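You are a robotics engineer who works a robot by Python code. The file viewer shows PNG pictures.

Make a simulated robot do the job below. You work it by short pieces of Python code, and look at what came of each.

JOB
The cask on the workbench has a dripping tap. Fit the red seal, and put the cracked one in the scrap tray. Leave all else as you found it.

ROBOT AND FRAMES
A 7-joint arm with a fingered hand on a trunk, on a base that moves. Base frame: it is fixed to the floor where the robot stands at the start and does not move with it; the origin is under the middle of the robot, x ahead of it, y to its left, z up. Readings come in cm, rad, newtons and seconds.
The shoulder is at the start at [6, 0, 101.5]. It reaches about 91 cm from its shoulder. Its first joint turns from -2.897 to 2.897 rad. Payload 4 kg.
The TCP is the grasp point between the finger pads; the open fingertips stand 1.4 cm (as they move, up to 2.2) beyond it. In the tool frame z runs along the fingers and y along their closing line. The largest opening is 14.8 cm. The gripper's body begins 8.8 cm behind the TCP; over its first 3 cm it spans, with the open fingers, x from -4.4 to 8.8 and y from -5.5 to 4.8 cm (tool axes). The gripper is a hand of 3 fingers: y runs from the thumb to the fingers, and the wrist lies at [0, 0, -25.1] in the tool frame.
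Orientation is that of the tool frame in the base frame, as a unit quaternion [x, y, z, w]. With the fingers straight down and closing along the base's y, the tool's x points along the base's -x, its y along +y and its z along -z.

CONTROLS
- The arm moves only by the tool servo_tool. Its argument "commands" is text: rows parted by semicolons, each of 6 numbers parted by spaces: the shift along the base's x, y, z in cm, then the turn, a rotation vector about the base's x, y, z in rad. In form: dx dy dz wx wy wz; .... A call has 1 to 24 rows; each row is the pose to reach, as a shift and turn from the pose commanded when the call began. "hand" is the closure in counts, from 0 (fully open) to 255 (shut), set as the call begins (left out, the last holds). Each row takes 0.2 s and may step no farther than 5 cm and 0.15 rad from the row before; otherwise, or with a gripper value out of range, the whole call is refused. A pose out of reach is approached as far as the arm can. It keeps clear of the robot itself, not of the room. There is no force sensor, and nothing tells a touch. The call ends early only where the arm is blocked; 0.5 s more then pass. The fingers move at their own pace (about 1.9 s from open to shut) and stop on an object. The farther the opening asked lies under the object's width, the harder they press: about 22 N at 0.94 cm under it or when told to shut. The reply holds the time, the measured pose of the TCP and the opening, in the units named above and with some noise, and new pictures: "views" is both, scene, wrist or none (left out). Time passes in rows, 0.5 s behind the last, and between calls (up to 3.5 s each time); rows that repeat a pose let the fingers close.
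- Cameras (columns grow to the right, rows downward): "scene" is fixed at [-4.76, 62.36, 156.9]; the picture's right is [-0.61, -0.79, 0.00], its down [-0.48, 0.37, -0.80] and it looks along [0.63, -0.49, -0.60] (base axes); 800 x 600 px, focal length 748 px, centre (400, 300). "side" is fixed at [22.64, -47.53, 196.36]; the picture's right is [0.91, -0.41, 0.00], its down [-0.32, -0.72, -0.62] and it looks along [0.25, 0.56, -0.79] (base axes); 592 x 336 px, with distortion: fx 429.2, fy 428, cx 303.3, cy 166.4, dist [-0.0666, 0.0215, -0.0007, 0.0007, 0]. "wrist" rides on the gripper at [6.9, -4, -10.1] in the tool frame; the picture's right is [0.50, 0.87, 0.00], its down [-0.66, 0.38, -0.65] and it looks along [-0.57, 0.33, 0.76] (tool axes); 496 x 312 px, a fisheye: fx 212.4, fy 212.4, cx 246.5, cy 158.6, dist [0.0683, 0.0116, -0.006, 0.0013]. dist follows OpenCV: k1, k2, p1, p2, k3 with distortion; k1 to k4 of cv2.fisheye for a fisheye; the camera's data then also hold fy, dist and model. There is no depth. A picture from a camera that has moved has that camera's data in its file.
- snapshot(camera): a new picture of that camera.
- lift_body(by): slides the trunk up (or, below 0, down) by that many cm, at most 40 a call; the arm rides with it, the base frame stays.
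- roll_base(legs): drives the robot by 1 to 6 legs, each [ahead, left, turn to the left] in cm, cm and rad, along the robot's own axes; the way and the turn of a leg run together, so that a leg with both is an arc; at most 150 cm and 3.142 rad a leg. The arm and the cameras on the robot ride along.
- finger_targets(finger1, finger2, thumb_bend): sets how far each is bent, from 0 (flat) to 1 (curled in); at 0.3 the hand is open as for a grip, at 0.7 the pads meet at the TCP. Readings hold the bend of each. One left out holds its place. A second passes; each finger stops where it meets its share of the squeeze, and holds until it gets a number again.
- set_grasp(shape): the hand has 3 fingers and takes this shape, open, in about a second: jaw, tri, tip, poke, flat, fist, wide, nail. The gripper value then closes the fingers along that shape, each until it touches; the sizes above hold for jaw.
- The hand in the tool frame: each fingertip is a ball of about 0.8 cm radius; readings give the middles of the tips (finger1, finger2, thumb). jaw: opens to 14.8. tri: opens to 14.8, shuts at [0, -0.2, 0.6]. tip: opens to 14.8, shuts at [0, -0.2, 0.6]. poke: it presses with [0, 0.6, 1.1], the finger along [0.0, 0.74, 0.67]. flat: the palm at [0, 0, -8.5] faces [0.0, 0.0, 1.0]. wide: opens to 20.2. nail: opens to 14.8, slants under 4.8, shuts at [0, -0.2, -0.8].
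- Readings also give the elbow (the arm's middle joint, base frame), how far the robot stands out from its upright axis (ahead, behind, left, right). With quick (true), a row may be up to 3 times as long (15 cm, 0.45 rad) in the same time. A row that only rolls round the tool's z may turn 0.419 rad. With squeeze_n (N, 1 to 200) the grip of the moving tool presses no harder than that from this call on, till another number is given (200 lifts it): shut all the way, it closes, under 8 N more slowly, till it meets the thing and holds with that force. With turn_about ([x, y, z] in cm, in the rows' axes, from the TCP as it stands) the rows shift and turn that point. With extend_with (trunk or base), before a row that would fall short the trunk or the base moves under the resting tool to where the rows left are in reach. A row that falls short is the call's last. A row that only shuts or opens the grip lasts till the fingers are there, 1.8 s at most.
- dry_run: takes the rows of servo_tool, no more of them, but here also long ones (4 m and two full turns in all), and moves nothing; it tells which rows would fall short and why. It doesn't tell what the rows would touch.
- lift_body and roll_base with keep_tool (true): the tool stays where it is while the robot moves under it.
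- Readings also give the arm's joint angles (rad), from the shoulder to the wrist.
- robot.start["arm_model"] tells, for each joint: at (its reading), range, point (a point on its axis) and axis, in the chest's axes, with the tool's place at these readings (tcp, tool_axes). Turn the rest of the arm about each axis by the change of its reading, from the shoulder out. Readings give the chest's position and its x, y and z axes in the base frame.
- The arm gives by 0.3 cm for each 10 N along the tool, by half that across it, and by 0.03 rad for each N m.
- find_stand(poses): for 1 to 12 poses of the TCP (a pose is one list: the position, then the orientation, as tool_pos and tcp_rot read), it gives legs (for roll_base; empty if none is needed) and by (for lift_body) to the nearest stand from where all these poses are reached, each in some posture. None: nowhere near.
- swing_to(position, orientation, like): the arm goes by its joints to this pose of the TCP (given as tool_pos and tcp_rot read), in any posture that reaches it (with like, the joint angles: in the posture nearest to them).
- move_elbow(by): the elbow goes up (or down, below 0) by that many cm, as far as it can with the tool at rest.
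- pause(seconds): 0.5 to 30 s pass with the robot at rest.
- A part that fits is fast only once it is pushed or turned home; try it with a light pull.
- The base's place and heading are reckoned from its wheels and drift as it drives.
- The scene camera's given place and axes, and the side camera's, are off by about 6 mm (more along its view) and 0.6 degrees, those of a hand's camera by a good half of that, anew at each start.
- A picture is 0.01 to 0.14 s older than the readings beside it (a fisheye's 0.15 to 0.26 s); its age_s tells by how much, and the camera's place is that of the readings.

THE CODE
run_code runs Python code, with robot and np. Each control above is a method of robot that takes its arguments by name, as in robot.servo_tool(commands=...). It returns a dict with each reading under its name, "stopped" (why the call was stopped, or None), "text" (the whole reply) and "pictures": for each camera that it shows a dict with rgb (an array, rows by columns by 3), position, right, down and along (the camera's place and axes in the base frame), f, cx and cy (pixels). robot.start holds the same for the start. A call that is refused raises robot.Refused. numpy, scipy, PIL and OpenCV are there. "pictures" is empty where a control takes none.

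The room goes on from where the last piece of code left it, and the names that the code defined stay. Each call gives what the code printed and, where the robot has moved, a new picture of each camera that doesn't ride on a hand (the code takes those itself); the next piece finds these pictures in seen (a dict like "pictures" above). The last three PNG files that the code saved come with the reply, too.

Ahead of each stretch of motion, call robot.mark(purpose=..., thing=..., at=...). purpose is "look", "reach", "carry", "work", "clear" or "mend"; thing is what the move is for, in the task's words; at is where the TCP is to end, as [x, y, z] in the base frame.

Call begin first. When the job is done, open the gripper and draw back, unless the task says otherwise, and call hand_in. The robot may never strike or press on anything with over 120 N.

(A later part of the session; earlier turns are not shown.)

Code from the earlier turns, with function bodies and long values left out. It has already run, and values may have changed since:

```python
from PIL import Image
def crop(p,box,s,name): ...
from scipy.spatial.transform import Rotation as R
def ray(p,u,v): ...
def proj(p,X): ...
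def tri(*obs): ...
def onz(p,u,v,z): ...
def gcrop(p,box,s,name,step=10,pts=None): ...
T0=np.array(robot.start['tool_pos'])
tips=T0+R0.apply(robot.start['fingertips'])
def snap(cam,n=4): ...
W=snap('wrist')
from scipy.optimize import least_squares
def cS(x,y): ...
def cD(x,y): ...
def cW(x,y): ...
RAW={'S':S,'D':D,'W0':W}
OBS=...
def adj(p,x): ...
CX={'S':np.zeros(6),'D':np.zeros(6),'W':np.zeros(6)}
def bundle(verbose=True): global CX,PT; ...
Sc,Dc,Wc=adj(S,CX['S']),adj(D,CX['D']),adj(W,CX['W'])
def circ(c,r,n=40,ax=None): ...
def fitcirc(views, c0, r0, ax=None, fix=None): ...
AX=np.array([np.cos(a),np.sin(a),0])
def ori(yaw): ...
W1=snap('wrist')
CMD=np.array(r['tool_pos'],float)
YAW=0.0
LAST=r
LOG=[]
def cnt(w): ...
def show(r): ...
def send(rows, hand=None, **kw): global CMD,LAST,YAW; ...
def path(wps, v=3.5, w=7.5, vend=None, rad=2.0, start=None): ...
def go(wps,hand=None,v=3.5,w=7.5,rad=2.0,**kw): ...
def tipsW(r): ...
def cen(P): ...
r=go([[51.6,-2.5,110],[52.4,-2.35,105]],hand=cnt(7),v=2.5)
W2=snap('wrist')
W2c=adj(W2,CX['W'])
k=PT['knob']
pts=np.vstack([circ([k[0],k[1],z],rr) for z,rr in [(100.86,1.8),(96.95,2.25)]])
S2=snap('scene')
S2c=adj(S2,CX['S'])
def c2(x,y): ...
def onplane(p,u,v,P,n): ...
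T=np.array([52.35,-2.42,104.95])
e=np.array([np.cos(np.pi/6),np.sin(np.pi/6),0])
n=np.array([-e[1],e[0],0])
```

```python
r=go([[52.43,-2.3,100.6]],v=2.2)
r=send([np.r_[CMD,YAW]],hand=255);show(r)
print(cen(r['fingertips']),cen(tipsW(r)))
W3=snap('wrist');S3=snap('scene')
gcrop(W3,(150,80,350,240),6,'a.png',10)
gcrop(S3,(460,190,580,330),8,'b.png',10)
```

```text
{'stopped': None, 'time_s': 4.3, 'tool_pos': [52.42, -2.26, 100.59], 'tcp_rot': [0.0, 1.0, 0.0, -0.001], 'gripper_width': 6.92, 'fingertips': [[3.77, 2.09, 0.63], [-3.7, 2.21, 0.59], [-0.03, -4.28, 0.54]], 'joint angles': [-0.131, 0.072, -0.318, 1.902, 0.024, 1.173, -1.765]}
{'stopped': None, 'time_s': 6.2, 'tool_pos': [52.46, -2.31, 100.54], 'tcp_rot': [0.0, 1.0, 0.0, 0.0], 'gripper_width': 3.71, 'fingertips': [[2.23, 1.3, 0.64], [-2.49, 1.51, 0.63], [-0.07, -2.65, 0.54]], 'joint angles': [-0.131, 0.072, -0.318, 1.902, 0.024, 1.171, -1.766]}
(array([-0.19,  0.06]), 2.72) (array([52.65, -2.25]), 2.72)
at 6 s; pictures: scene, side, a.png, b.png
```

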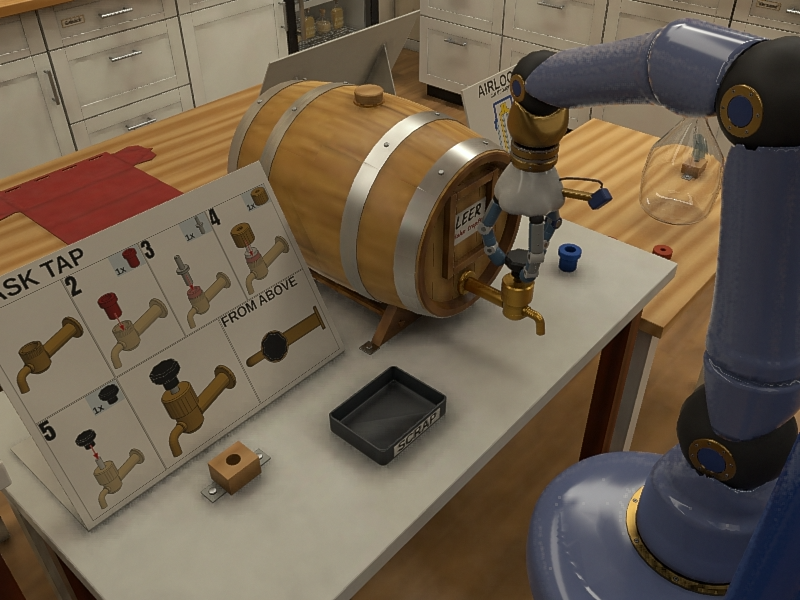

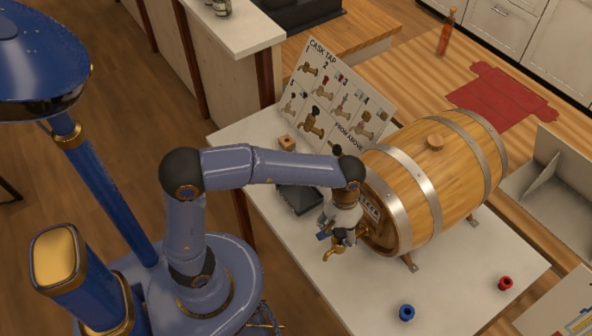

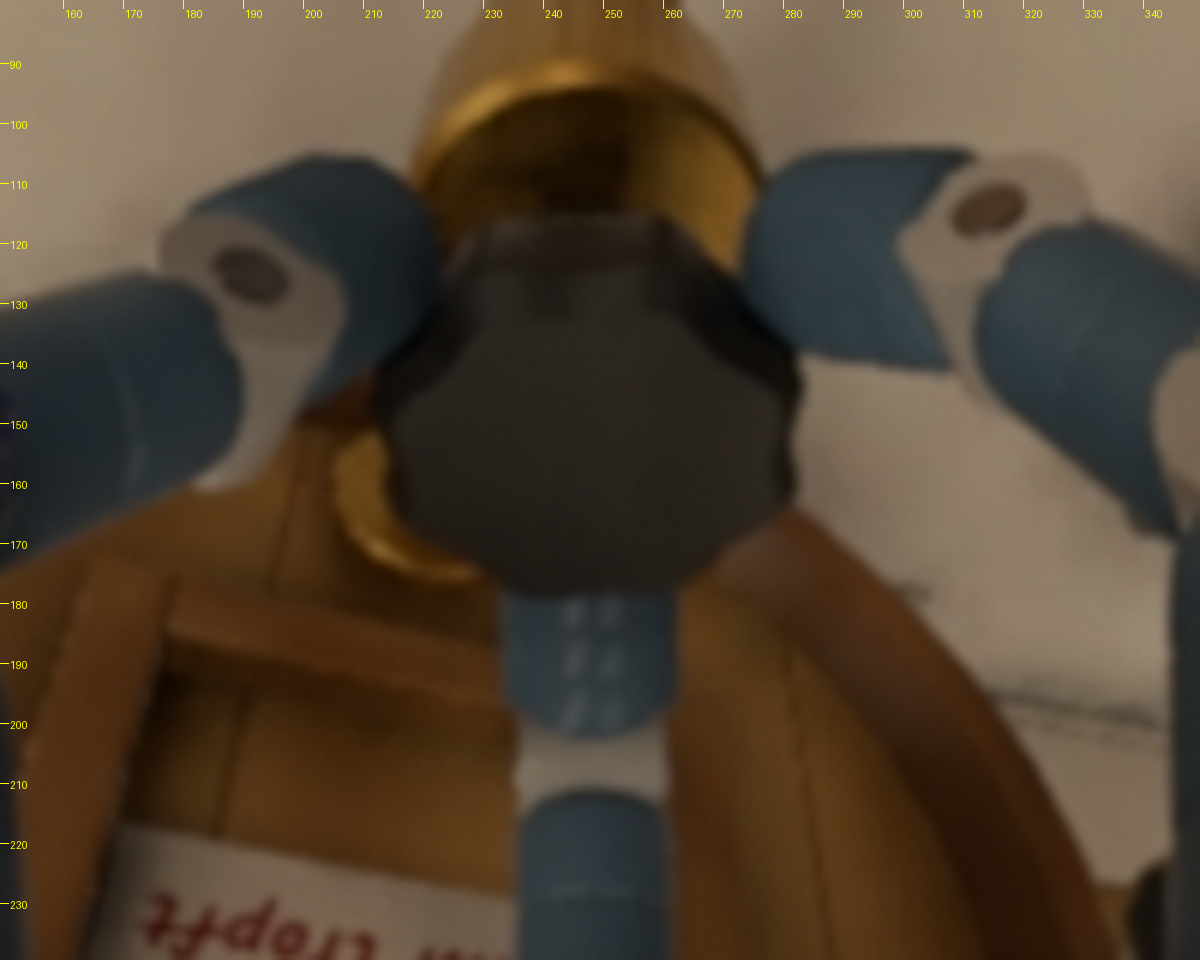

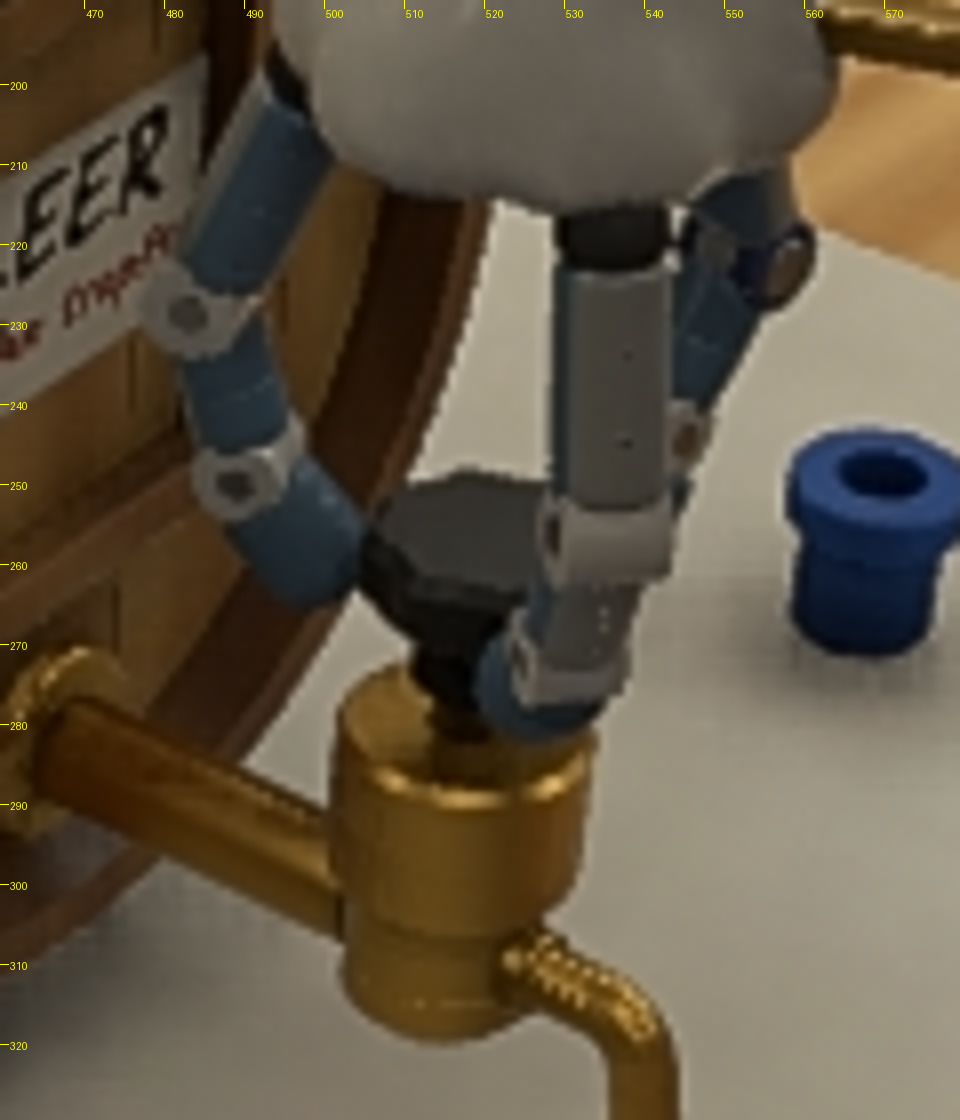

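```python
KG=CMD.copy()
robot.mark(purpose='work',thing='tap knob',at=[KG[0],KG[1],105])
r=send([[KG[0],KG[1],KG[2]+d,0] for d in (.3,.7,1.2,1.8,2.6,3.5,4.4)]);show(r)
print(cen(r['fingertips']))
W4=snap('wrist');S4=snap('scene')
gcrop(W4,(150,40,350,200),6,'a.png',10)
gcrop(S4,(460,190,580,330),8,'b.png',10)
```

```text
{'stopped': None, 'time_s': 8.0, 'tool_pos': [52.45, -2.36, 104.92], 'tcp_rot': [0.0, 1.0, 0.0, 0.001], 'gripper_width': 3.71, 'fingertips': [[2.23, 1.3, 0.64], [-2.49, 1.51, 0.63], [-0.08, -2.51, 0.6]], 'joint angles': [-0.131, 0.044, -0.312, 1.794, 0.014, 1.306, -1.756]}
(array([-0.19,  0.16]), 2.67)
at 8 s; pictures: scene, side, a.png, b.png
```

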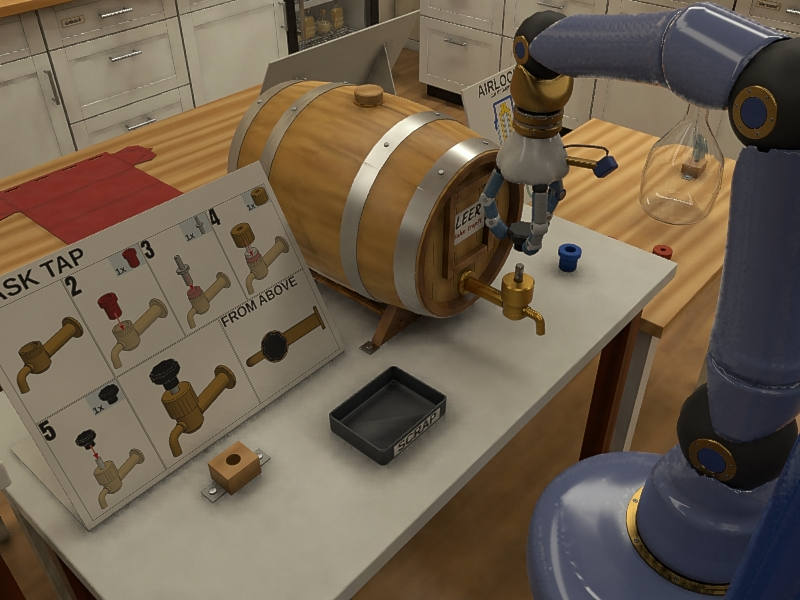

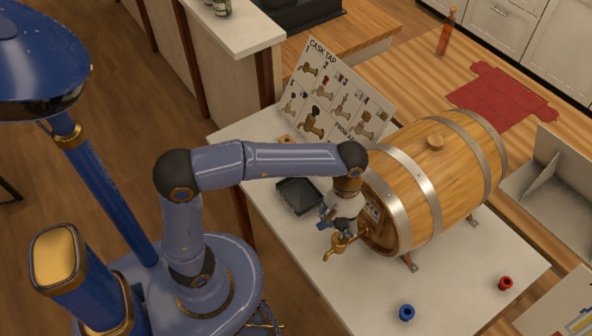

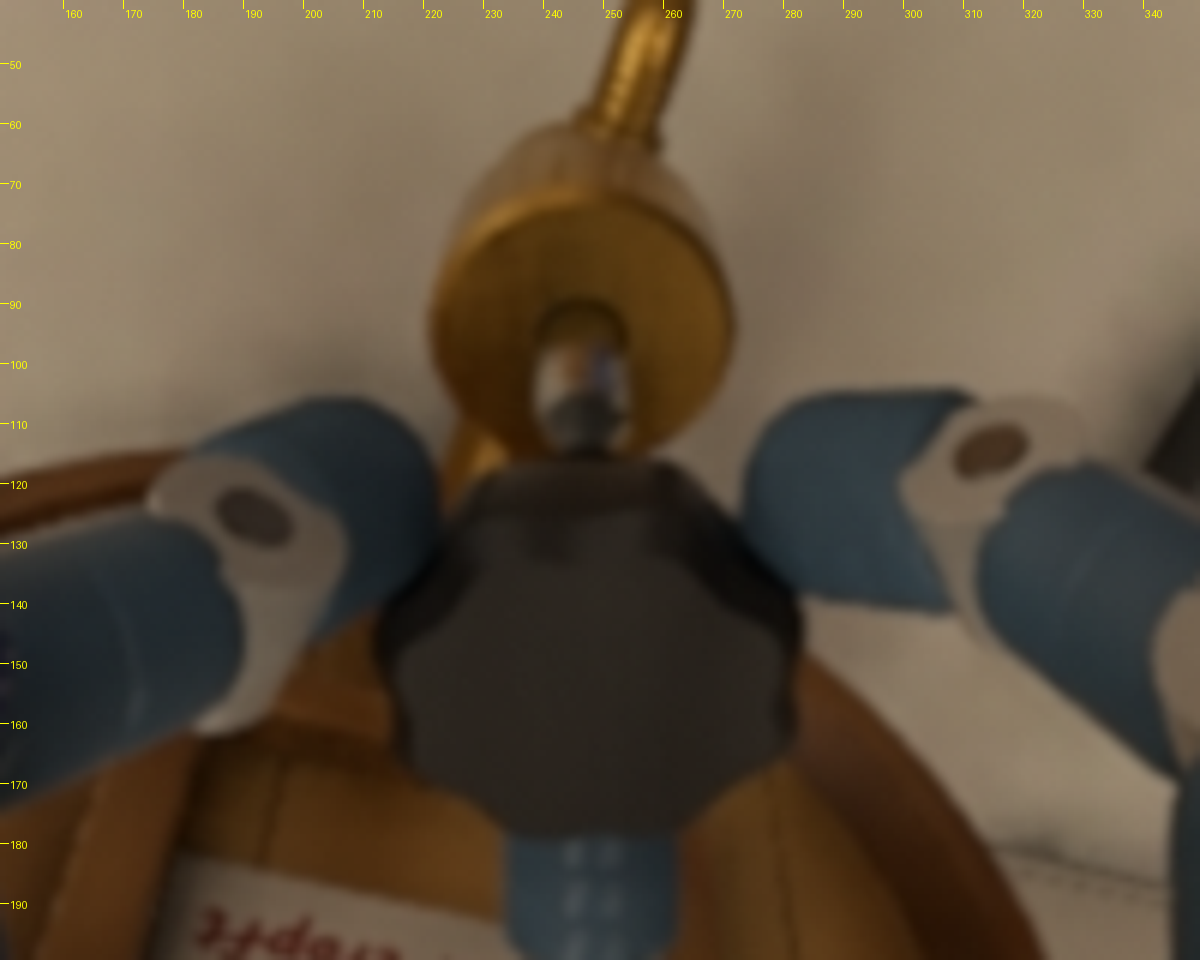

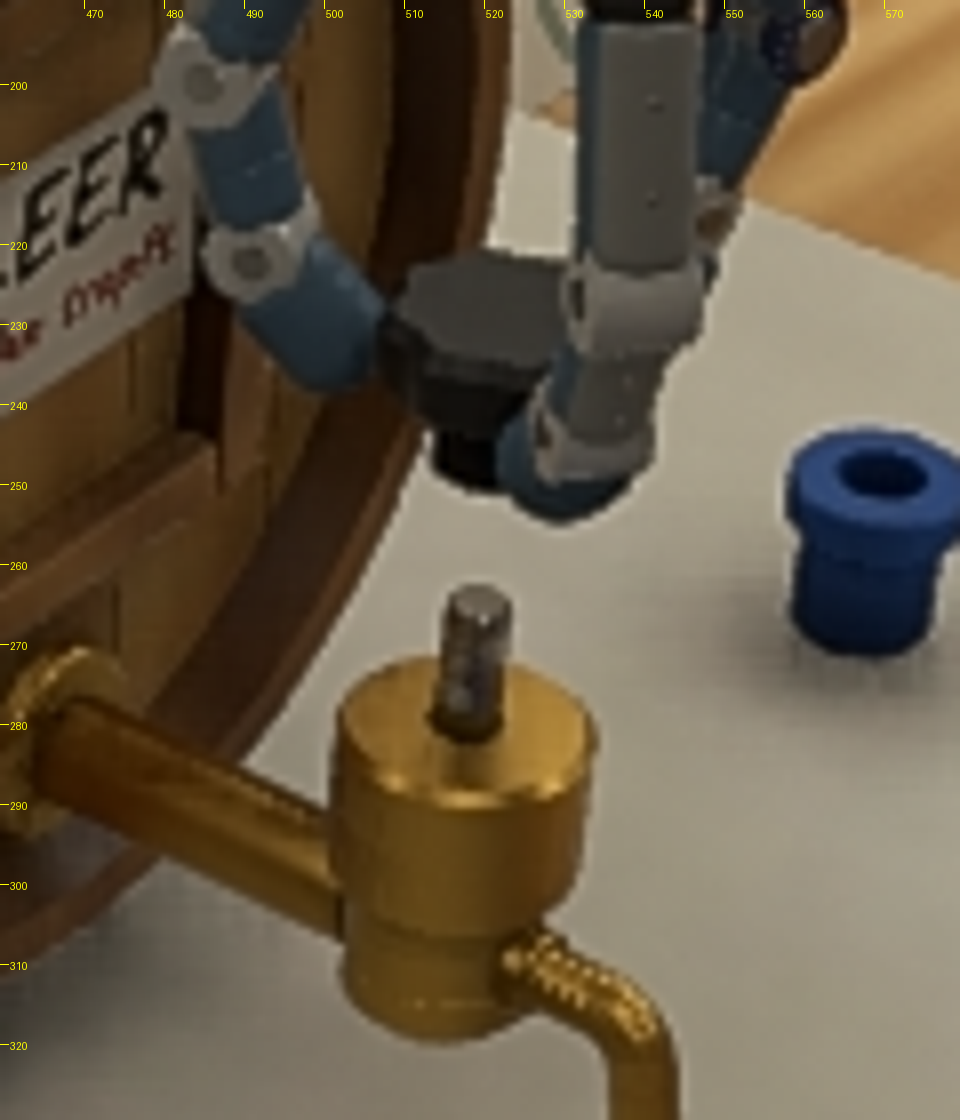

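```python
S4c=adj(S4,CX['S']);W4c=adj(W4,CX['W'])
print(tri((S4c,519.3,264.8),(W4c,246.8,110.5)))
A=np.array([52.45,-2.33])
pts=np.vstack([circ([*A,z],rr,24) for z,rr in [(105.26,1.7),(102.2,1.15),(99.45,.6),(96.85,2.2),(96.85,.7)]])
gcrop(S4,(495,210,545,300),12,'a.png',10,proj(S4c,pts))
gcrop(W4,(210,55,290,185),8,'b.png',10,proj(W4c,pts))
```

```text
(array([52.58, -2.16, 99.57]), [0.24, 0.24])
at 8 s; pictures: a.png, b.png
```

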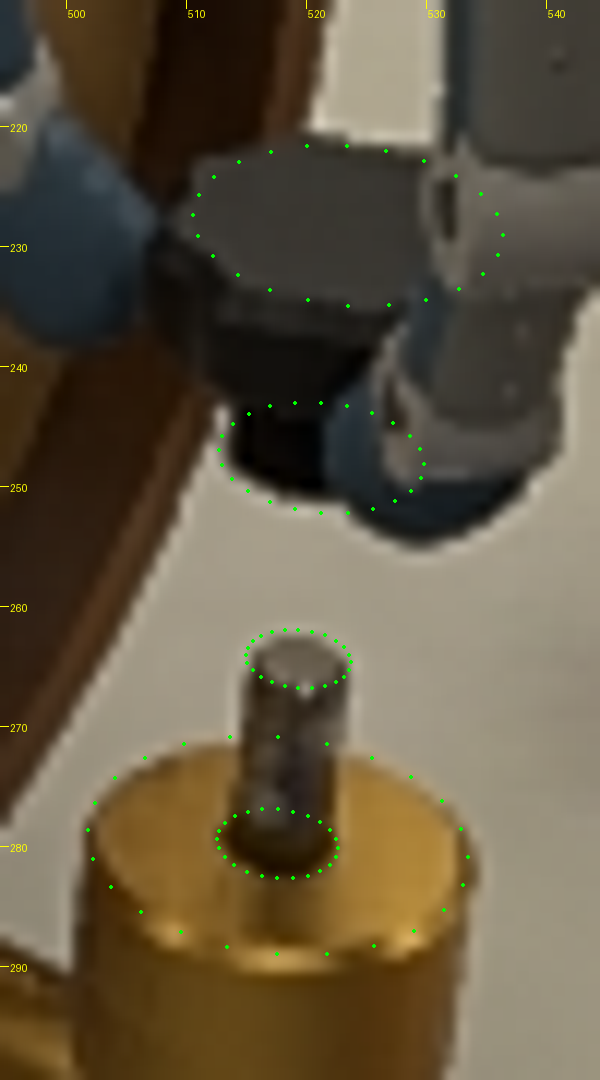

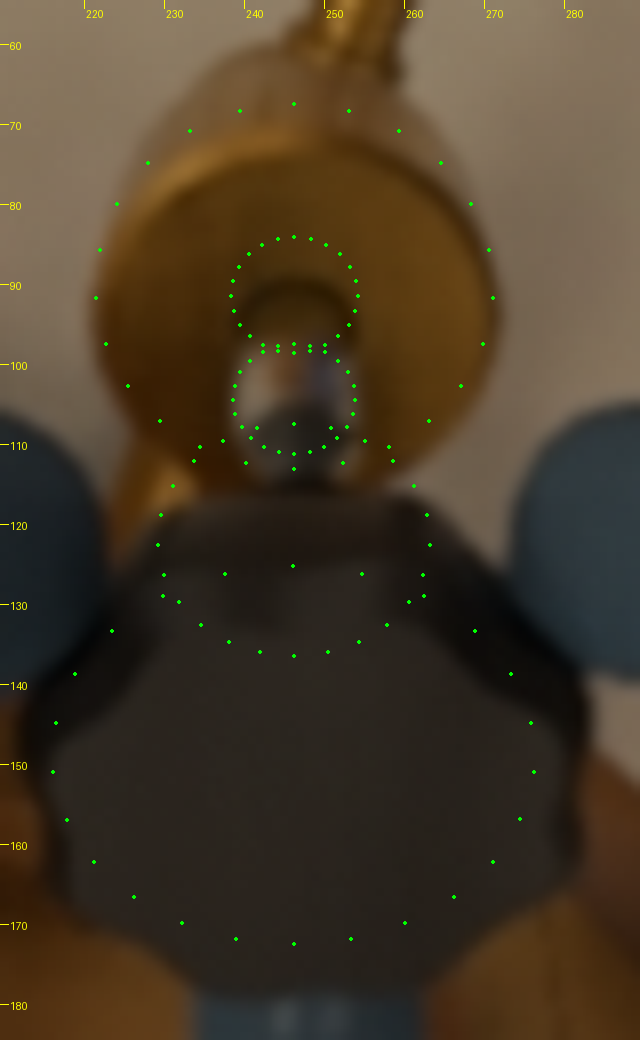

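```python
KP=np.array([52.0,-22.5,87.6])
robot.mark(purpose='carry',thing='tap knob',at=list(KP))
rows=np.vstack([path([[52.2,-11,104],[52,-22.5,95],[52,-22.5,89.2]],v=3.8,rad=4),[[52,-22.5,z,0] for z in (88.5,88.0,87.6)]])
r=send(rows);show(r)
W5=snap('wrist');S5=snap('scene');D5=snap('side')
gcrop(W5,(0,0,496,312),2.6,'a.png',20,proj(adj(W5,CX['W']),np.array(list(PT.values()))))
gcrop(S5,(550,220,660,320),9,'b.png',10)
```

```text
{'stopped': None, 'time_s': 10.7, 'tool_pos': [52.06, -22.66, 87.48], 'tcp_rot': [0.0, 1.0, 0.0, 0.0], 'gripper_width': 3.76, 'fingertips': [[2.23, 1.3, 0.64], [-2.49, 1.51, 0.63], [0.02, -2.52, 0.47]], 'joint angles': [0.278, 0.48, -0.45, 1.817, 0.258, 0.904, -2.416]}
at 11 s; pictures: scene, side, a.png, b.png
```

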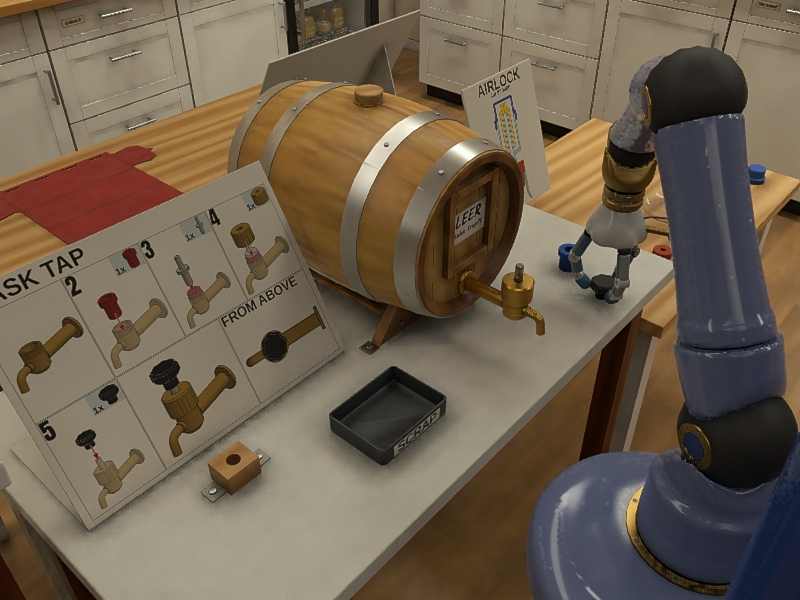

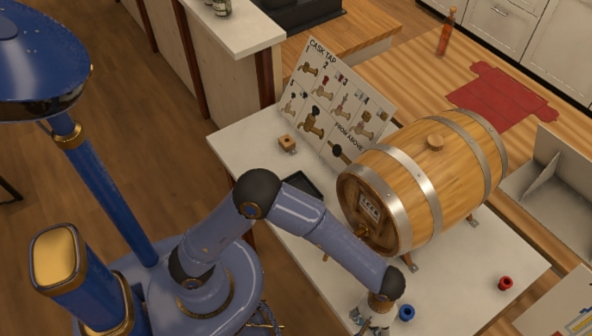

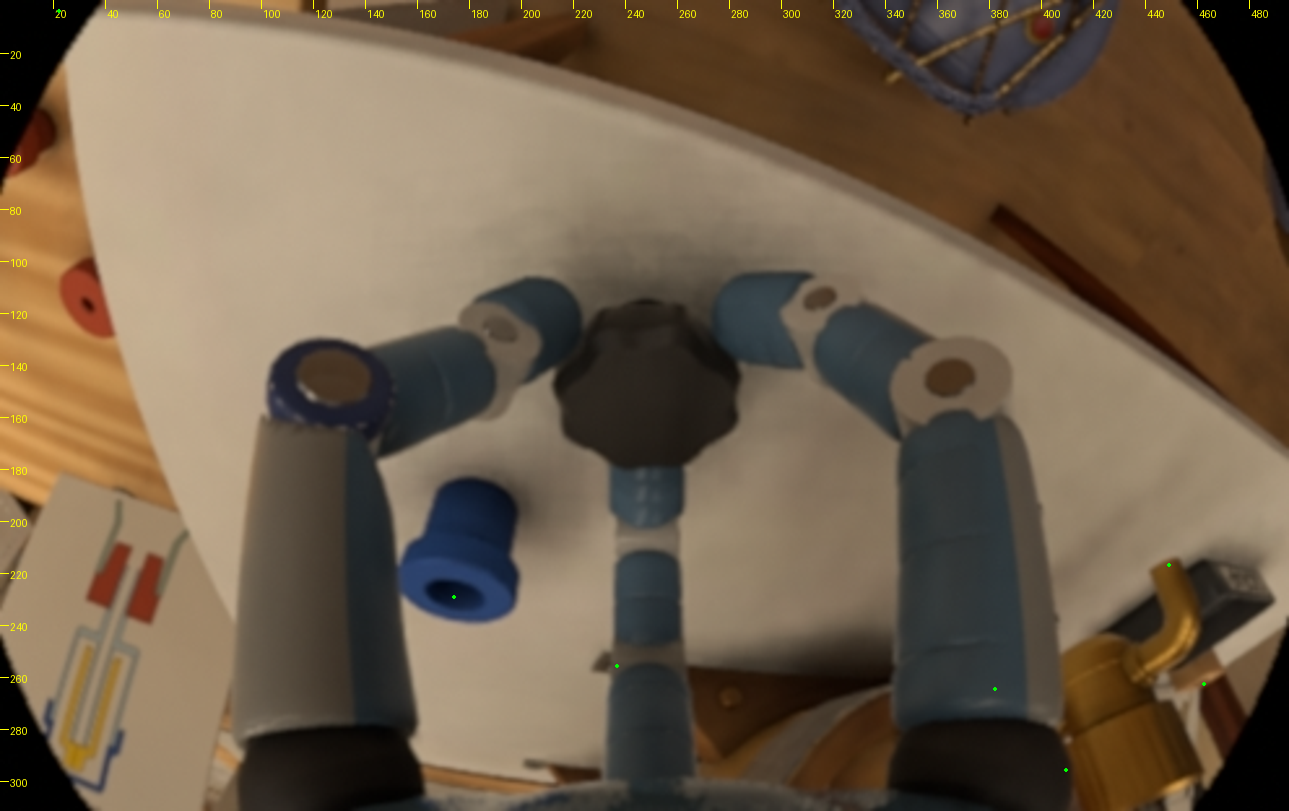

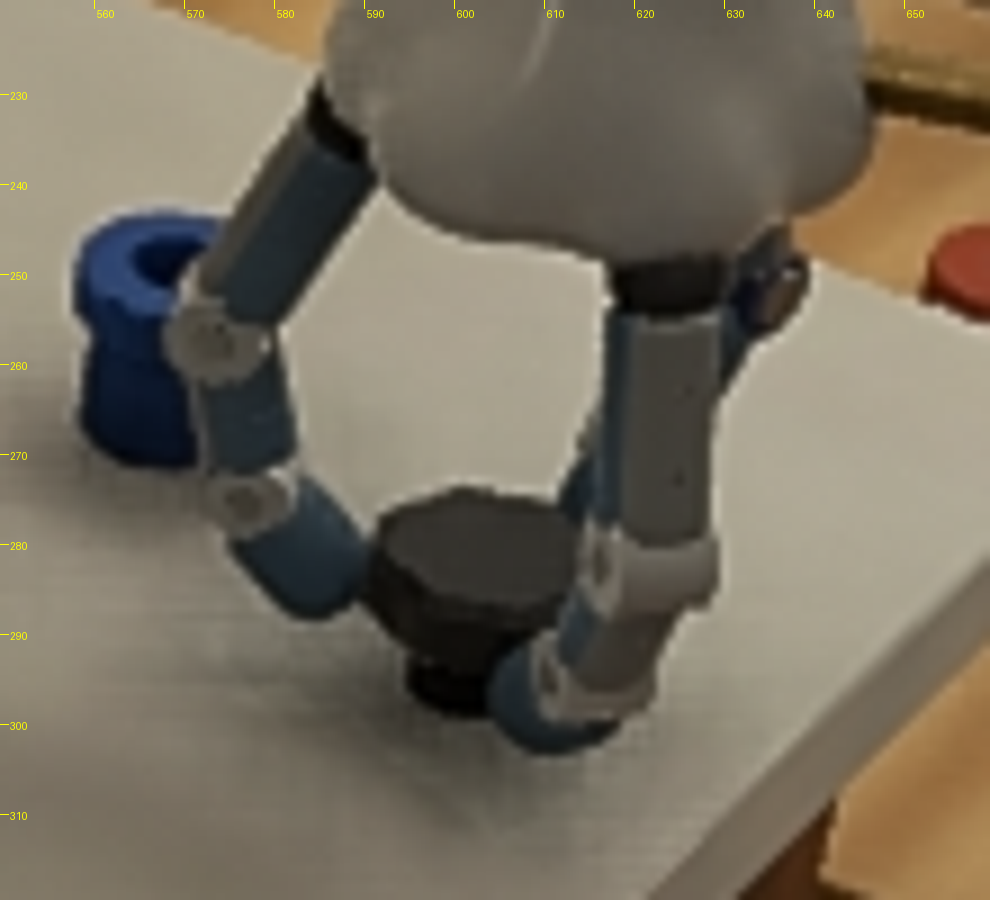

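```python
def sheet(items,name,half=12,s=8,cols=6):
    from PIL import ImageDraw
    n=len(items);w=2*half*s
    im=Image.new('RGB',(min(n,cols)*w,((n-1)//cols+1)*w))
    for i,(lab,p,uv) in enumerate(items):
        u,v=int(round(uv[0])),int(round(uv[1]))
        c=Image.fromarray(p['rgb']).crop((u-half,v-half,u+half,v+half)).resize((w,w),Image.BICUBIC)
        c=Image.fromarray(np.clip(255*(np.array(c)/255.)**.7,0,255).astype(np.uint8))
        d=ImageDraw.Draw(c);x=(uv[0]+.5-u+half)*s;y=(uv[1]+.5-v+half)*s
        d.ellipse([x-2,y-2,x+2,y+2],fill=(0,255,0));d.text((2,2),'%s %.1f %.1f'%(lab,*uv),fill=(255,255,0))
        im.paste(c,((i%cols)*w,(i//cols)*w))
    im.save(name)
RAW.update({'W1':W1,'W2':W2,'W3':W3,'W4':W4,'W5':W5})
it=[]
for c,ns in [('W1',['rA','rC','cardK','knob','spout','blue','cap4']),('W2',['cardK','spout','blue']),('W3',['spout','blue','cardK']),('W4',['spout','blue','cardK']),('W5',['spout','blue'])]:
    for n in ns: it.append((c+' '+n,RAW[c],proj(adj(RAW[c],CX['W']),PT[n])))
sheet(it,'a.png')
gcrop(W3,(0,0,496,312),2.6,'b.png',20)
gcrop(W4,(0,0,496,312),2.6,'c.png',20)
```

```text
at 11 s; pictures: a.png, b.png, c.png
```

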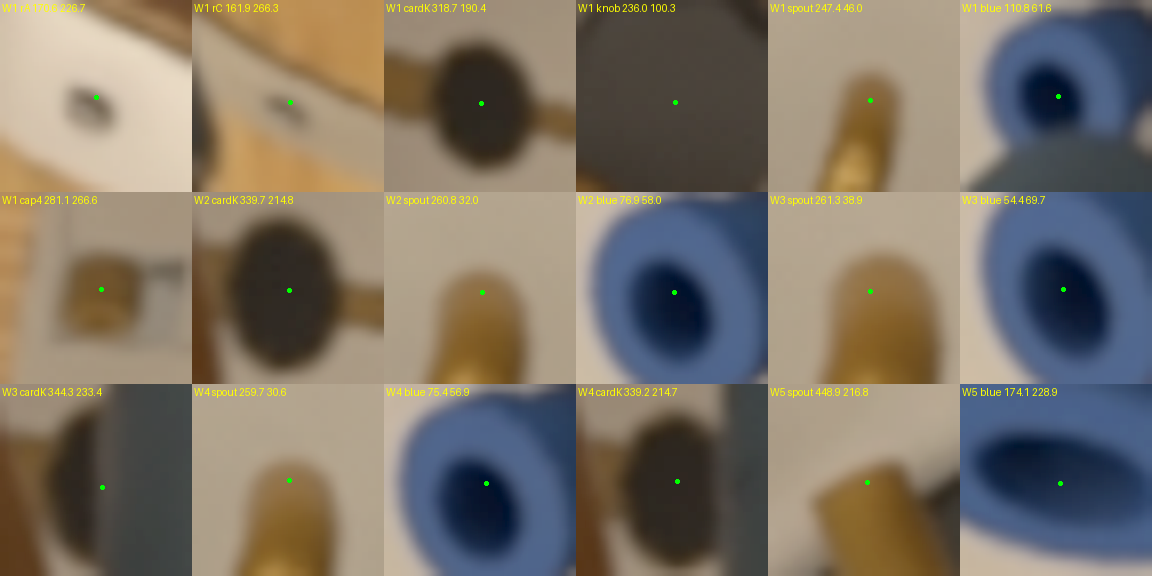

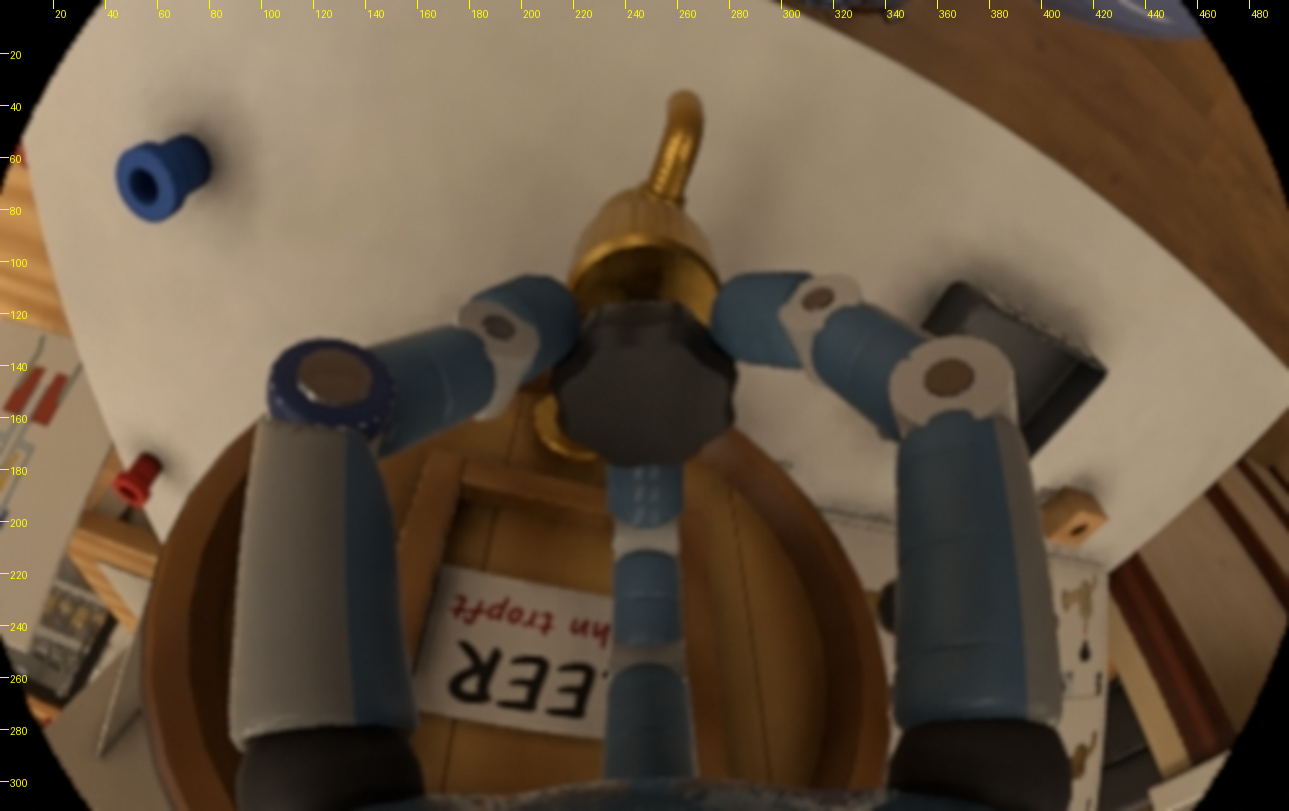

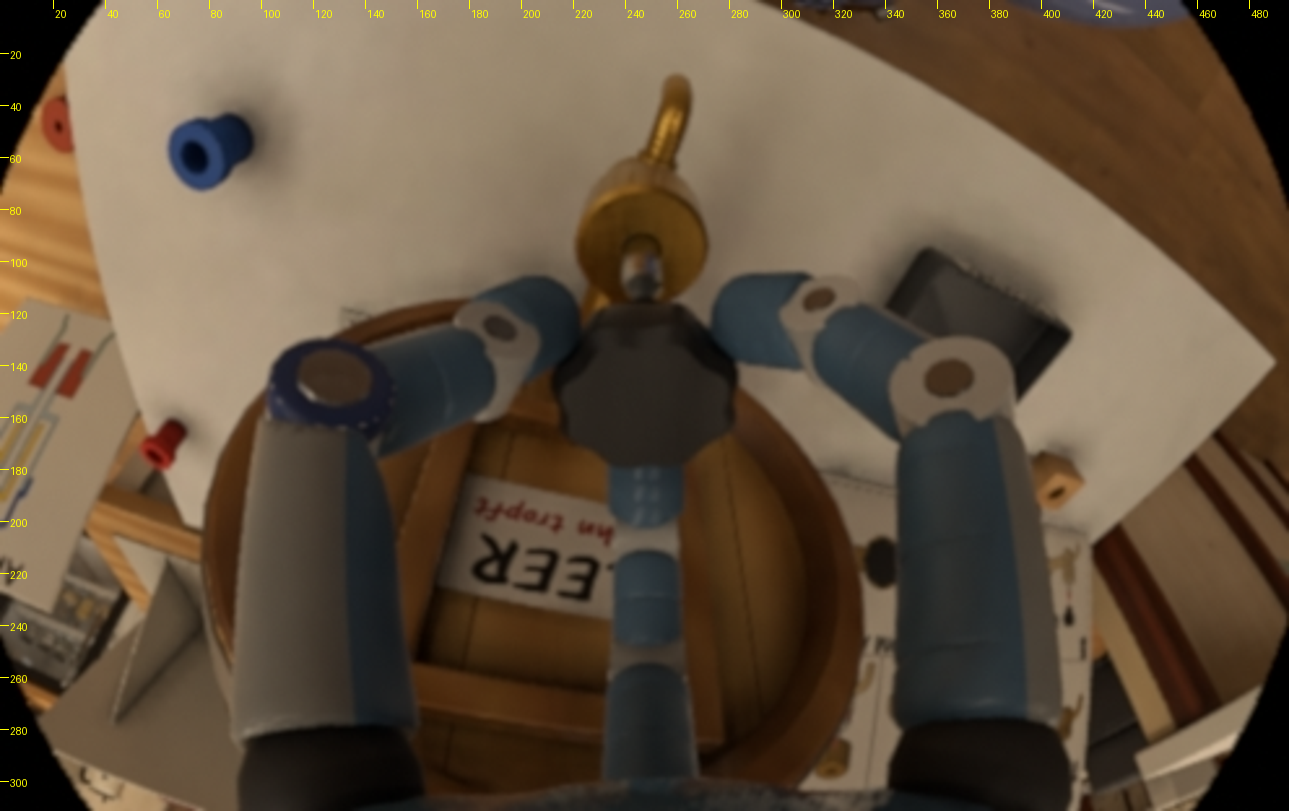

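```python
OBS['rA']['W1']=(170.0,228.2);OBS['rC']['W1']=(161.5,267.2);OBS['cardK'].update(W1=(318.8,190.7),W2=(339.0,215.4),W4=(338.8,215.9))
OBS['blue'].update(W1=(109.8,62.2),W2=(76.3,59.7),W3=(54.7,71.4),W4=(74.3,59.8),W5=(174.1,228.4))
OBS['cap4']['W1']=(281.4,267.2)
OBS['spout'].update(W1=(247.4,46),W2=(260.8,33.8),W3=(262.9,40.0),W4=(259.9,33),W5=(447.8,216.6))
OBS['block'].update(W3=c2(1078,529),W4=c2(1057,493))
OBS['red']={'D':cD(937,994),'W3':c2(133,491),'W4':c2(159,454),'W2':c2(161,452)}
OBS['cornerL']={'W1':c2(1191,331),'W2':c2(1272,361),'W4':c2(1276,361),'D':(0+823/4-.5,40+388/4-.5)}
OBS['spindle']={'S':(519.3,264.8),'W4':(246.8,110.3)}
OBS['caphole']={'S':(517.6,279.8),'W4':(246.3,96.6)}
CAMOFF=np.array([6.9,-4,-10.1])
VP={'W1':[48.71,-2.97,114.95,0],'W2':[52.4,-2.35,105,0],'W3':[52.43,-2.3,100.6,0],'W4':[52.43,-2.3,105,0],'W5':[52,-22.5,87.6,0]}
for c,p in VP.items(): print(c,(RAW[c]['position']-(np.array(p[:3])+ori(p[3]).apply(CAMOFF))).round(2))
def blend(p,vp,w=.6):
    q=dict(p);q['position']=(1-w)*np.array(p['position'])+w*(np.array(vp[:3])+ori(vp[3]).apply(CAMOFF)+np.array([0,0,-.03]));return q
for c in VP: RAW[c]=blend(RAW[c],VP[c])
KNOWN=[('S',tips[0],(672.7,234),3),('S',tips[1],(571.5,184),3),('D',tips[2],(314.3,274),2),
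       ('S',np.array([52.43+2.49,-2.3+1.51,105-.63]),(500.3,231.3),1.5),('S',np.array([52+2.49,-22.5+1.51,87.6-.63]),(584,282),1.5)]
LOOSE={'W0':np.r_[.3,.3,.1,.002,.002,.003]}
def bundle(verbose=True):
    global CX,PT,CAM
    names=list(OBS);ws=[c for c in RAW if c[0]=='W']
    X0=[tri(*[(RAW[c],*uv) for c,uv in OBS[n].items()])[0] for n in names]
    n0=18+6*len(ws)
    x0=np.r_[np.zeros(n0),np.ravel(X0)]
    sig={'S':np.r_[.4,.4,.8,[.007]*3],'D':np.r_[.4,.4,.8,[.007]*3],'W':np.r_[.22,.22,.35,[.004]*3]}
    def cams_(x):
        cx={'S':x[:6],'D':x[6:12],'W':x[12:18]}
        cams={c:adj(p,cx[c[0]]) for c,p in RAW.items()}
        for i,c in enumerate(ws):
            d=x[18+6*i:24+6*i];q=cams[c];Rm=R.from_rotvec(d[3:])
            q['position']=q['position']+d[:3]
            for k in('right','down','along'):q[k]=Rm.apply(q[k])
        return cx,cams
    def res(x):
        cx,cams=cams_(x)
        r=[cx[k]/sig[k] for k in 'SDW']
        for i,c in enumerate(ws): r.append(x[18+6*i:24+6*i]/LOOSE.get(c,np.r_[.06,.06,.06,.0015,.0015,.0015]))
        for i,n in enumerate(names):
            for c,uv in OBS[n].items(): r.append((proj(cams[c],x[n0+3*i:n0+3+3*i])-uv)/.5)
        for c,X,uv,s in KNOWN: r.append((proj(cams[c],X)-uv)/s)
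        return np.concatenate(r)
    o=least_squares(res,x0,loss='soft_l1',f_scale=1.5,x_scale='jac');x=o.x
    CX,CAM=cams_(x)
    PT={n:x[n0+3*i:n0+3+3*i] for i,n in enumerate(names)}
    if verbose:
        for k in CX: print(k,CX[k].round(4))
        for i,c in enumerate(ws): print(c,x[18+6*i:24+6*i].round(3))
        for n in names: print(n,PT[n].round(2),{c:tuple((proj(CAM[c],PT[n])-uv).round(1)) for c,uv in OBS[n].items()})
bundle()
```

```text
W1 [ 0.06 -0.01 -0.1 ]
W2 [ 0.12 -0.03 -0.08]
W3 [-0.05  0.08 -0.09]
W4 [ 0.14  0.09 -0.18]
W5 [ 0.14 -0.04 -0.09]
S [-0.1925 -0.3326 -1.4086  0.0011 -0.0034  0.0025]
D [-0.1547 -0.0522  0.2332 -0.0054 -0.005  -0.0005]
W [-0.0266 -0.2384  0.2194 -0.0056  0.002   0.0059]
W0 [ 0.041  0.032  0.047  0.    -0.     0.   ]
W1 [ 0.037  0.04  -0.032 -0.    -0.001 -0.   ]
W2 [-0.018 -0.015  0.026  0.     0.     0.001]
W3 [ 0.005 -0.015  0.018  0.001 -0.    -0.001]
W4 [-0.057  0.007 -0.147 -0.     0.001 -0.001]
W5 [ 0.021 -0.02   0.037  0.    -0.    -0.   ]
rA [ 62.75  -4.27 113.52] {'S': (-0.2, -0.2), 'D': (-0.2, 0.3), 'W0': (-0.1, 0.0), 'W1': (0.1, -0.0)}
rB [ 60.87   5.23 112.78] {'S': (0.1, 0.1), 'D': (0.2, -0.3)}
rC [ 71.55  -3.05 115.06] {'S': (0.0, 0.0), 'D': (-0.0, -0.1), 'W0': (-0.2, -0.0), 'W1': (0.1, 0.0)}
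rD [ 69.53   7.66 114.21] {'S': (-0.3, -0.3), 'D': (-0.3, 0.9)}
rE [ 89.7    0.4  115.06] {'S': (-0.1, -0.1), 'D': (-0.1, 0.1)}
rF [ 87.52  11.07 114.21] {'S': (-0.0, -0.0), 'D': (-0.0, 0.0)}
rG [ 98.23   2.65 113.63] {'S': (0.1, 0.1), 'D': (0.1, -0.2)}
bung [ 79.73   2.99 117.47] {'S': (0.2, 0.2), 'D': (0.2, -0.7)}
cardTR [ 81.12  21.03 111.4 ] {'S': (-0.1, -0.1), 'D': (-0.1, 0.3)}
cardK [67.44 28.89 91.17] {'S': (-0.0, -0.0), 'D': (0.3, -0.0), 'W0': (0.2, -0.2), 'W1': (-0.1, -0.0), 'W2': (-0.0, 0.0), 'W4': (0.2, 0.0)}
footL [64.87 14.81 85.28] {'S': (0.2, 0.3), 'W0': (-0.2, 0.7)}
footR [ 70.43 -13.62  85.08] {'D': (-0.0, 0.2), 'W0': (0.1, 0.1)}
knob [ 52.35  -2.34 100.95] {'S': (0.2, 0.2), 'D': (0.1, -0.5), 'W0': (-0.1, 0.0)}
spout [47.76 -3.21 89.88] {'S': (0.6, 0.4), 'D': (-0.3, 0.2), 'W0': (0.2, 0.5), 'W1': (0.0, 0.3), 'W2': (-0.1, -0.2), 'W3': (-0.1, 0.1), 'W4': (0.0, 0.2), 'W5': (0.0, 0.0)}
block [55.41 41.98 88.04] {'S': (-0.0, -0.0), 'D': (0.0, 0.1), 'W0': (0.1, -0.3), 'W3': (0.2, 0.4), 'W4': (-0.3, -0.1)}
blue [ 60.98 -24.25  88.88] {'S': (0.1, 0.1), 'D': (0.2, -0.1), 'W1': (0.1, 0.1), 'W2': (-0.1, 0.0), 'W3': (-0.0, -0.2), 'W4': (0.4, -0.0), 'W5': (-0.2, 0.2)}
cap4 [ 78.33  22.88 107.8 ] {'S': (-0.0, -0.2), 'D': (0.0, -0.0), 'W0': (0.3, -0.2), 'W1': (-0.2, -0.1)}
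corner [ 50.13 -40.01  85.16] {'S': (-0.3, -0.1), 'W0': (-0.1, -0.4)}
red [ 89.52 -28.39  88.42] {'D': (-0.0, 0.0), 'W3': (-0.1, -0.1), 'W4': (-0.0, -0.2), 'W2': (0.1, 0.3)}
cornerL [31.05 57.35 85.04] {'W1': (-0.4, 0.0), 'W2': (0.7, -0.1), 'W4': (-0.3, 0.1), 'D': (-0.1, -0.0)}
spindle [52.39 -2.25 99.57] {'S': (-0.4, -0.3), 'W4': (0.0, -0.3)}
caphole [52.41 -2.28 96.99] {'S': (-0.3, -0.2), 'W4': (0.0, -0.2)}
at 11 s; pictures: none, as the robot has not moved
```

```python
TAP=np.array([52.41,-2.28])
robot.mark(purpose='clear',thing='tap knob',at=[52,-22.5,92])
r=send([np.r_[CMD,YAW],[52,-22.5,88.6,0],[52,-22.4,90.6,0]],hand=cnt(6.6));show(r)
robot.mark(purpose='reach',thing='brass cap',at=[*TAP,96.3])
r=go([[51.6,-20,97,-30],[51,-11,103,-80],[*TAP,103,-118],[*TAP,100.5,-125]],v=3.5,w=8.2,rad=3)
W6=snap('wrist');S6=snap('scene')
gcrop(W6,(0,0,496,312),2.6,'a.png',20)
gcrop(S6,(420,130,640,340),5,'b.png',10)
```

```text
{'stopped': None, 'time_s': 12.8, 'tool_pos': [52.07, -22.44, 90.44], 'tcp_rot': [0.0, 1.0, 0.0, 0.0], 'gripper_width': 6.51, 'fingertips': [[3.64, 2.0, 0.6], [-3.61, 2.02, 0.57], [0.01, -4.08, 0.6]], 'joint angles': [0.265, 0.428, -0.463, 1.789, 0.225, 0.976, -2.388]}
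{'stopped': None, 'time_s': 16.7, 'tool_pos': [52.49, -2.29, 100.31], 'tcp_rot': [0.887, 0.463, -0.001, -0.001], 'gripper_width': 6.51, 'fingertips': [[3.64, 2.0, 0.6], [-3.61, 2.02, 0.57], [0.01, -4.08, 0.6]], 'joint angles': [-0.337, 0.086, -0.538, 1.904, 0.047, 1.166, 0.391]}
at 17 s; pictures: scene, side, a.png, b.png
```

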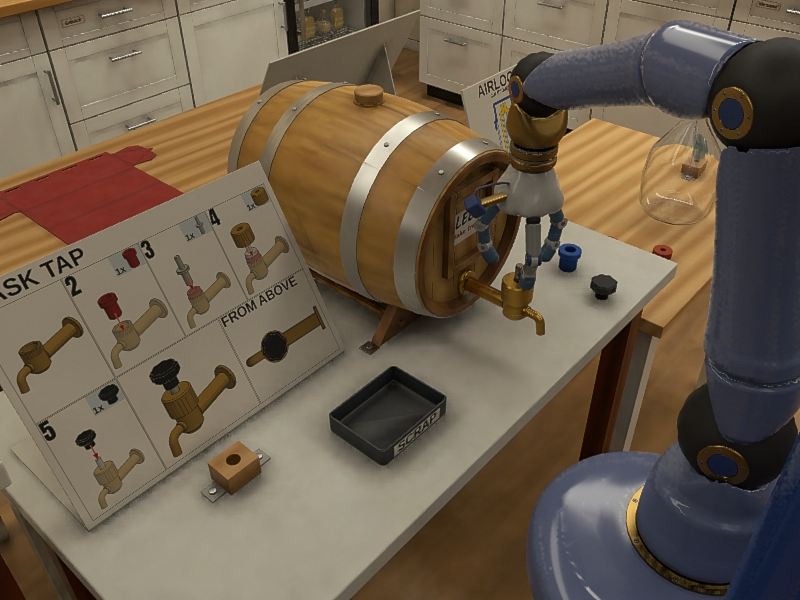

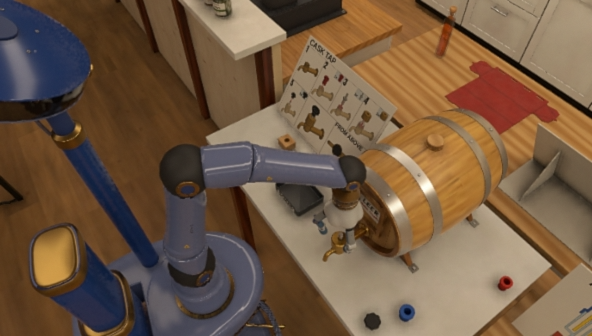

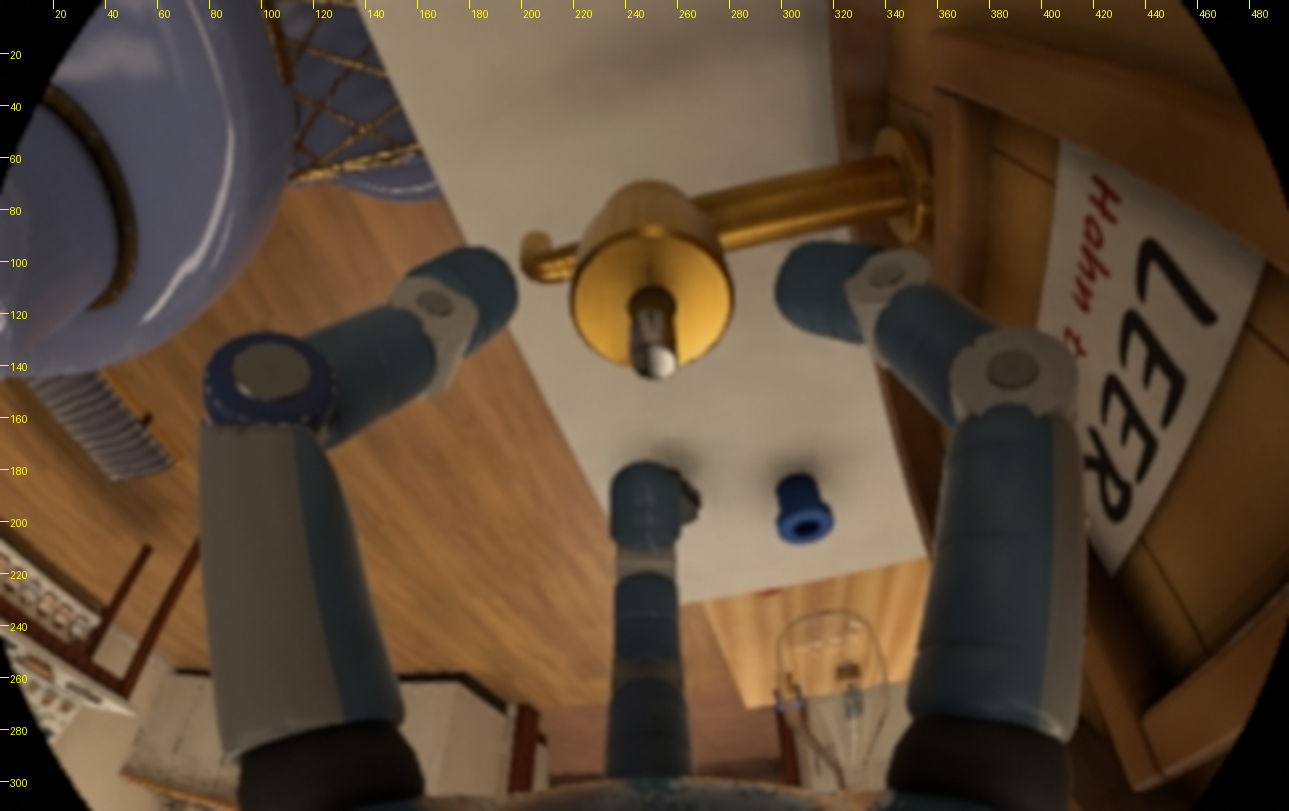

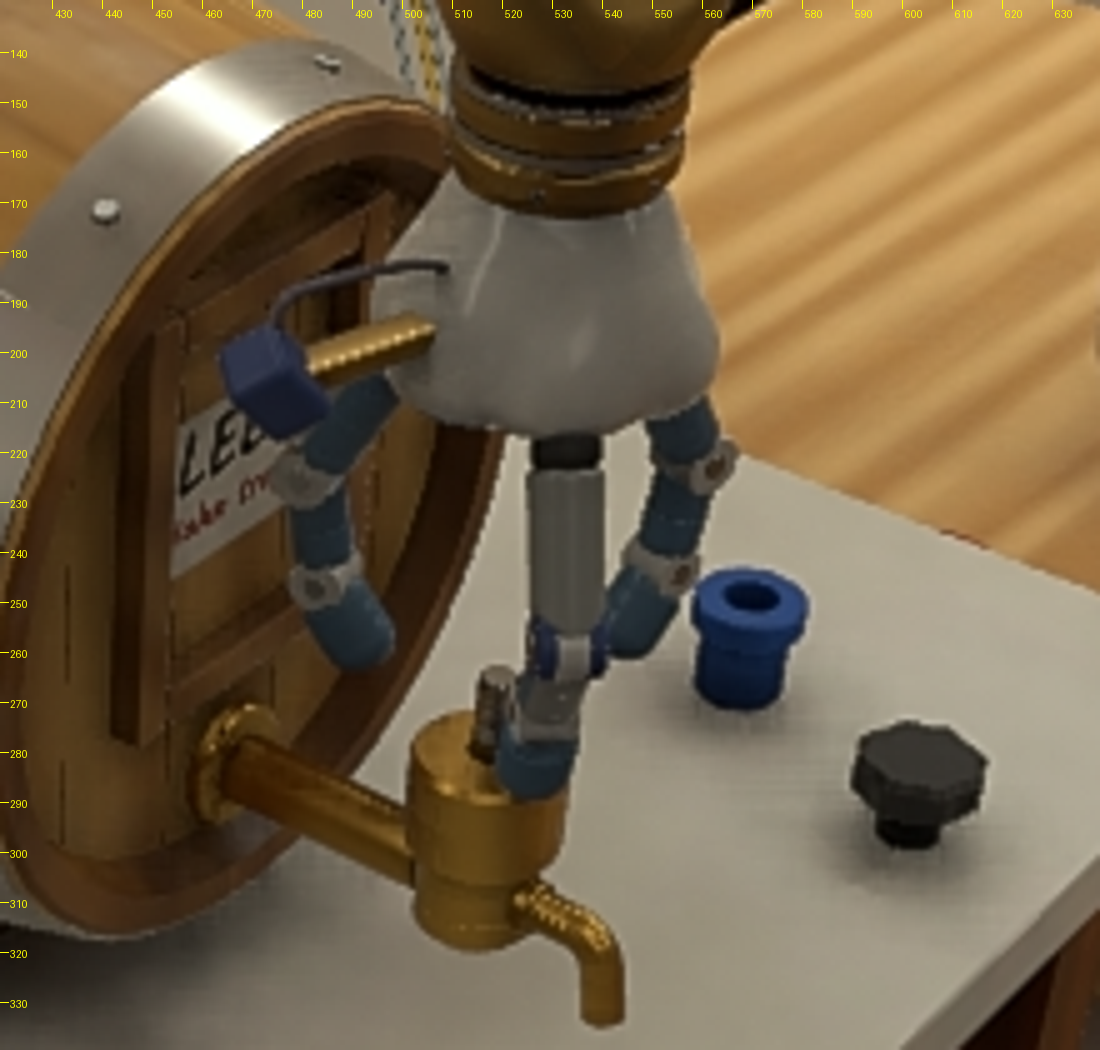

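```python
def addW(name,p):
    RAW[name]=blend(p,np.r_[CMD,YAW]);print(name,(p['position']-(CMD+ori(YAW).apply(CAMOFF))).round(2))
addW('W6',W6)
gcrop(W6,(190,60,330,220),7,'a.png',10,proj(adj(RAW['W6'],CX['W']),np.vstack([circ([*TAP,96.95],2.2),circ([*TAP,99.55],.6,16),PT['blue'],PT['spout']])))
```

```text
W6 [ 0.1  -0.09 -0.35]
at 17 s; pictures: a.png
```

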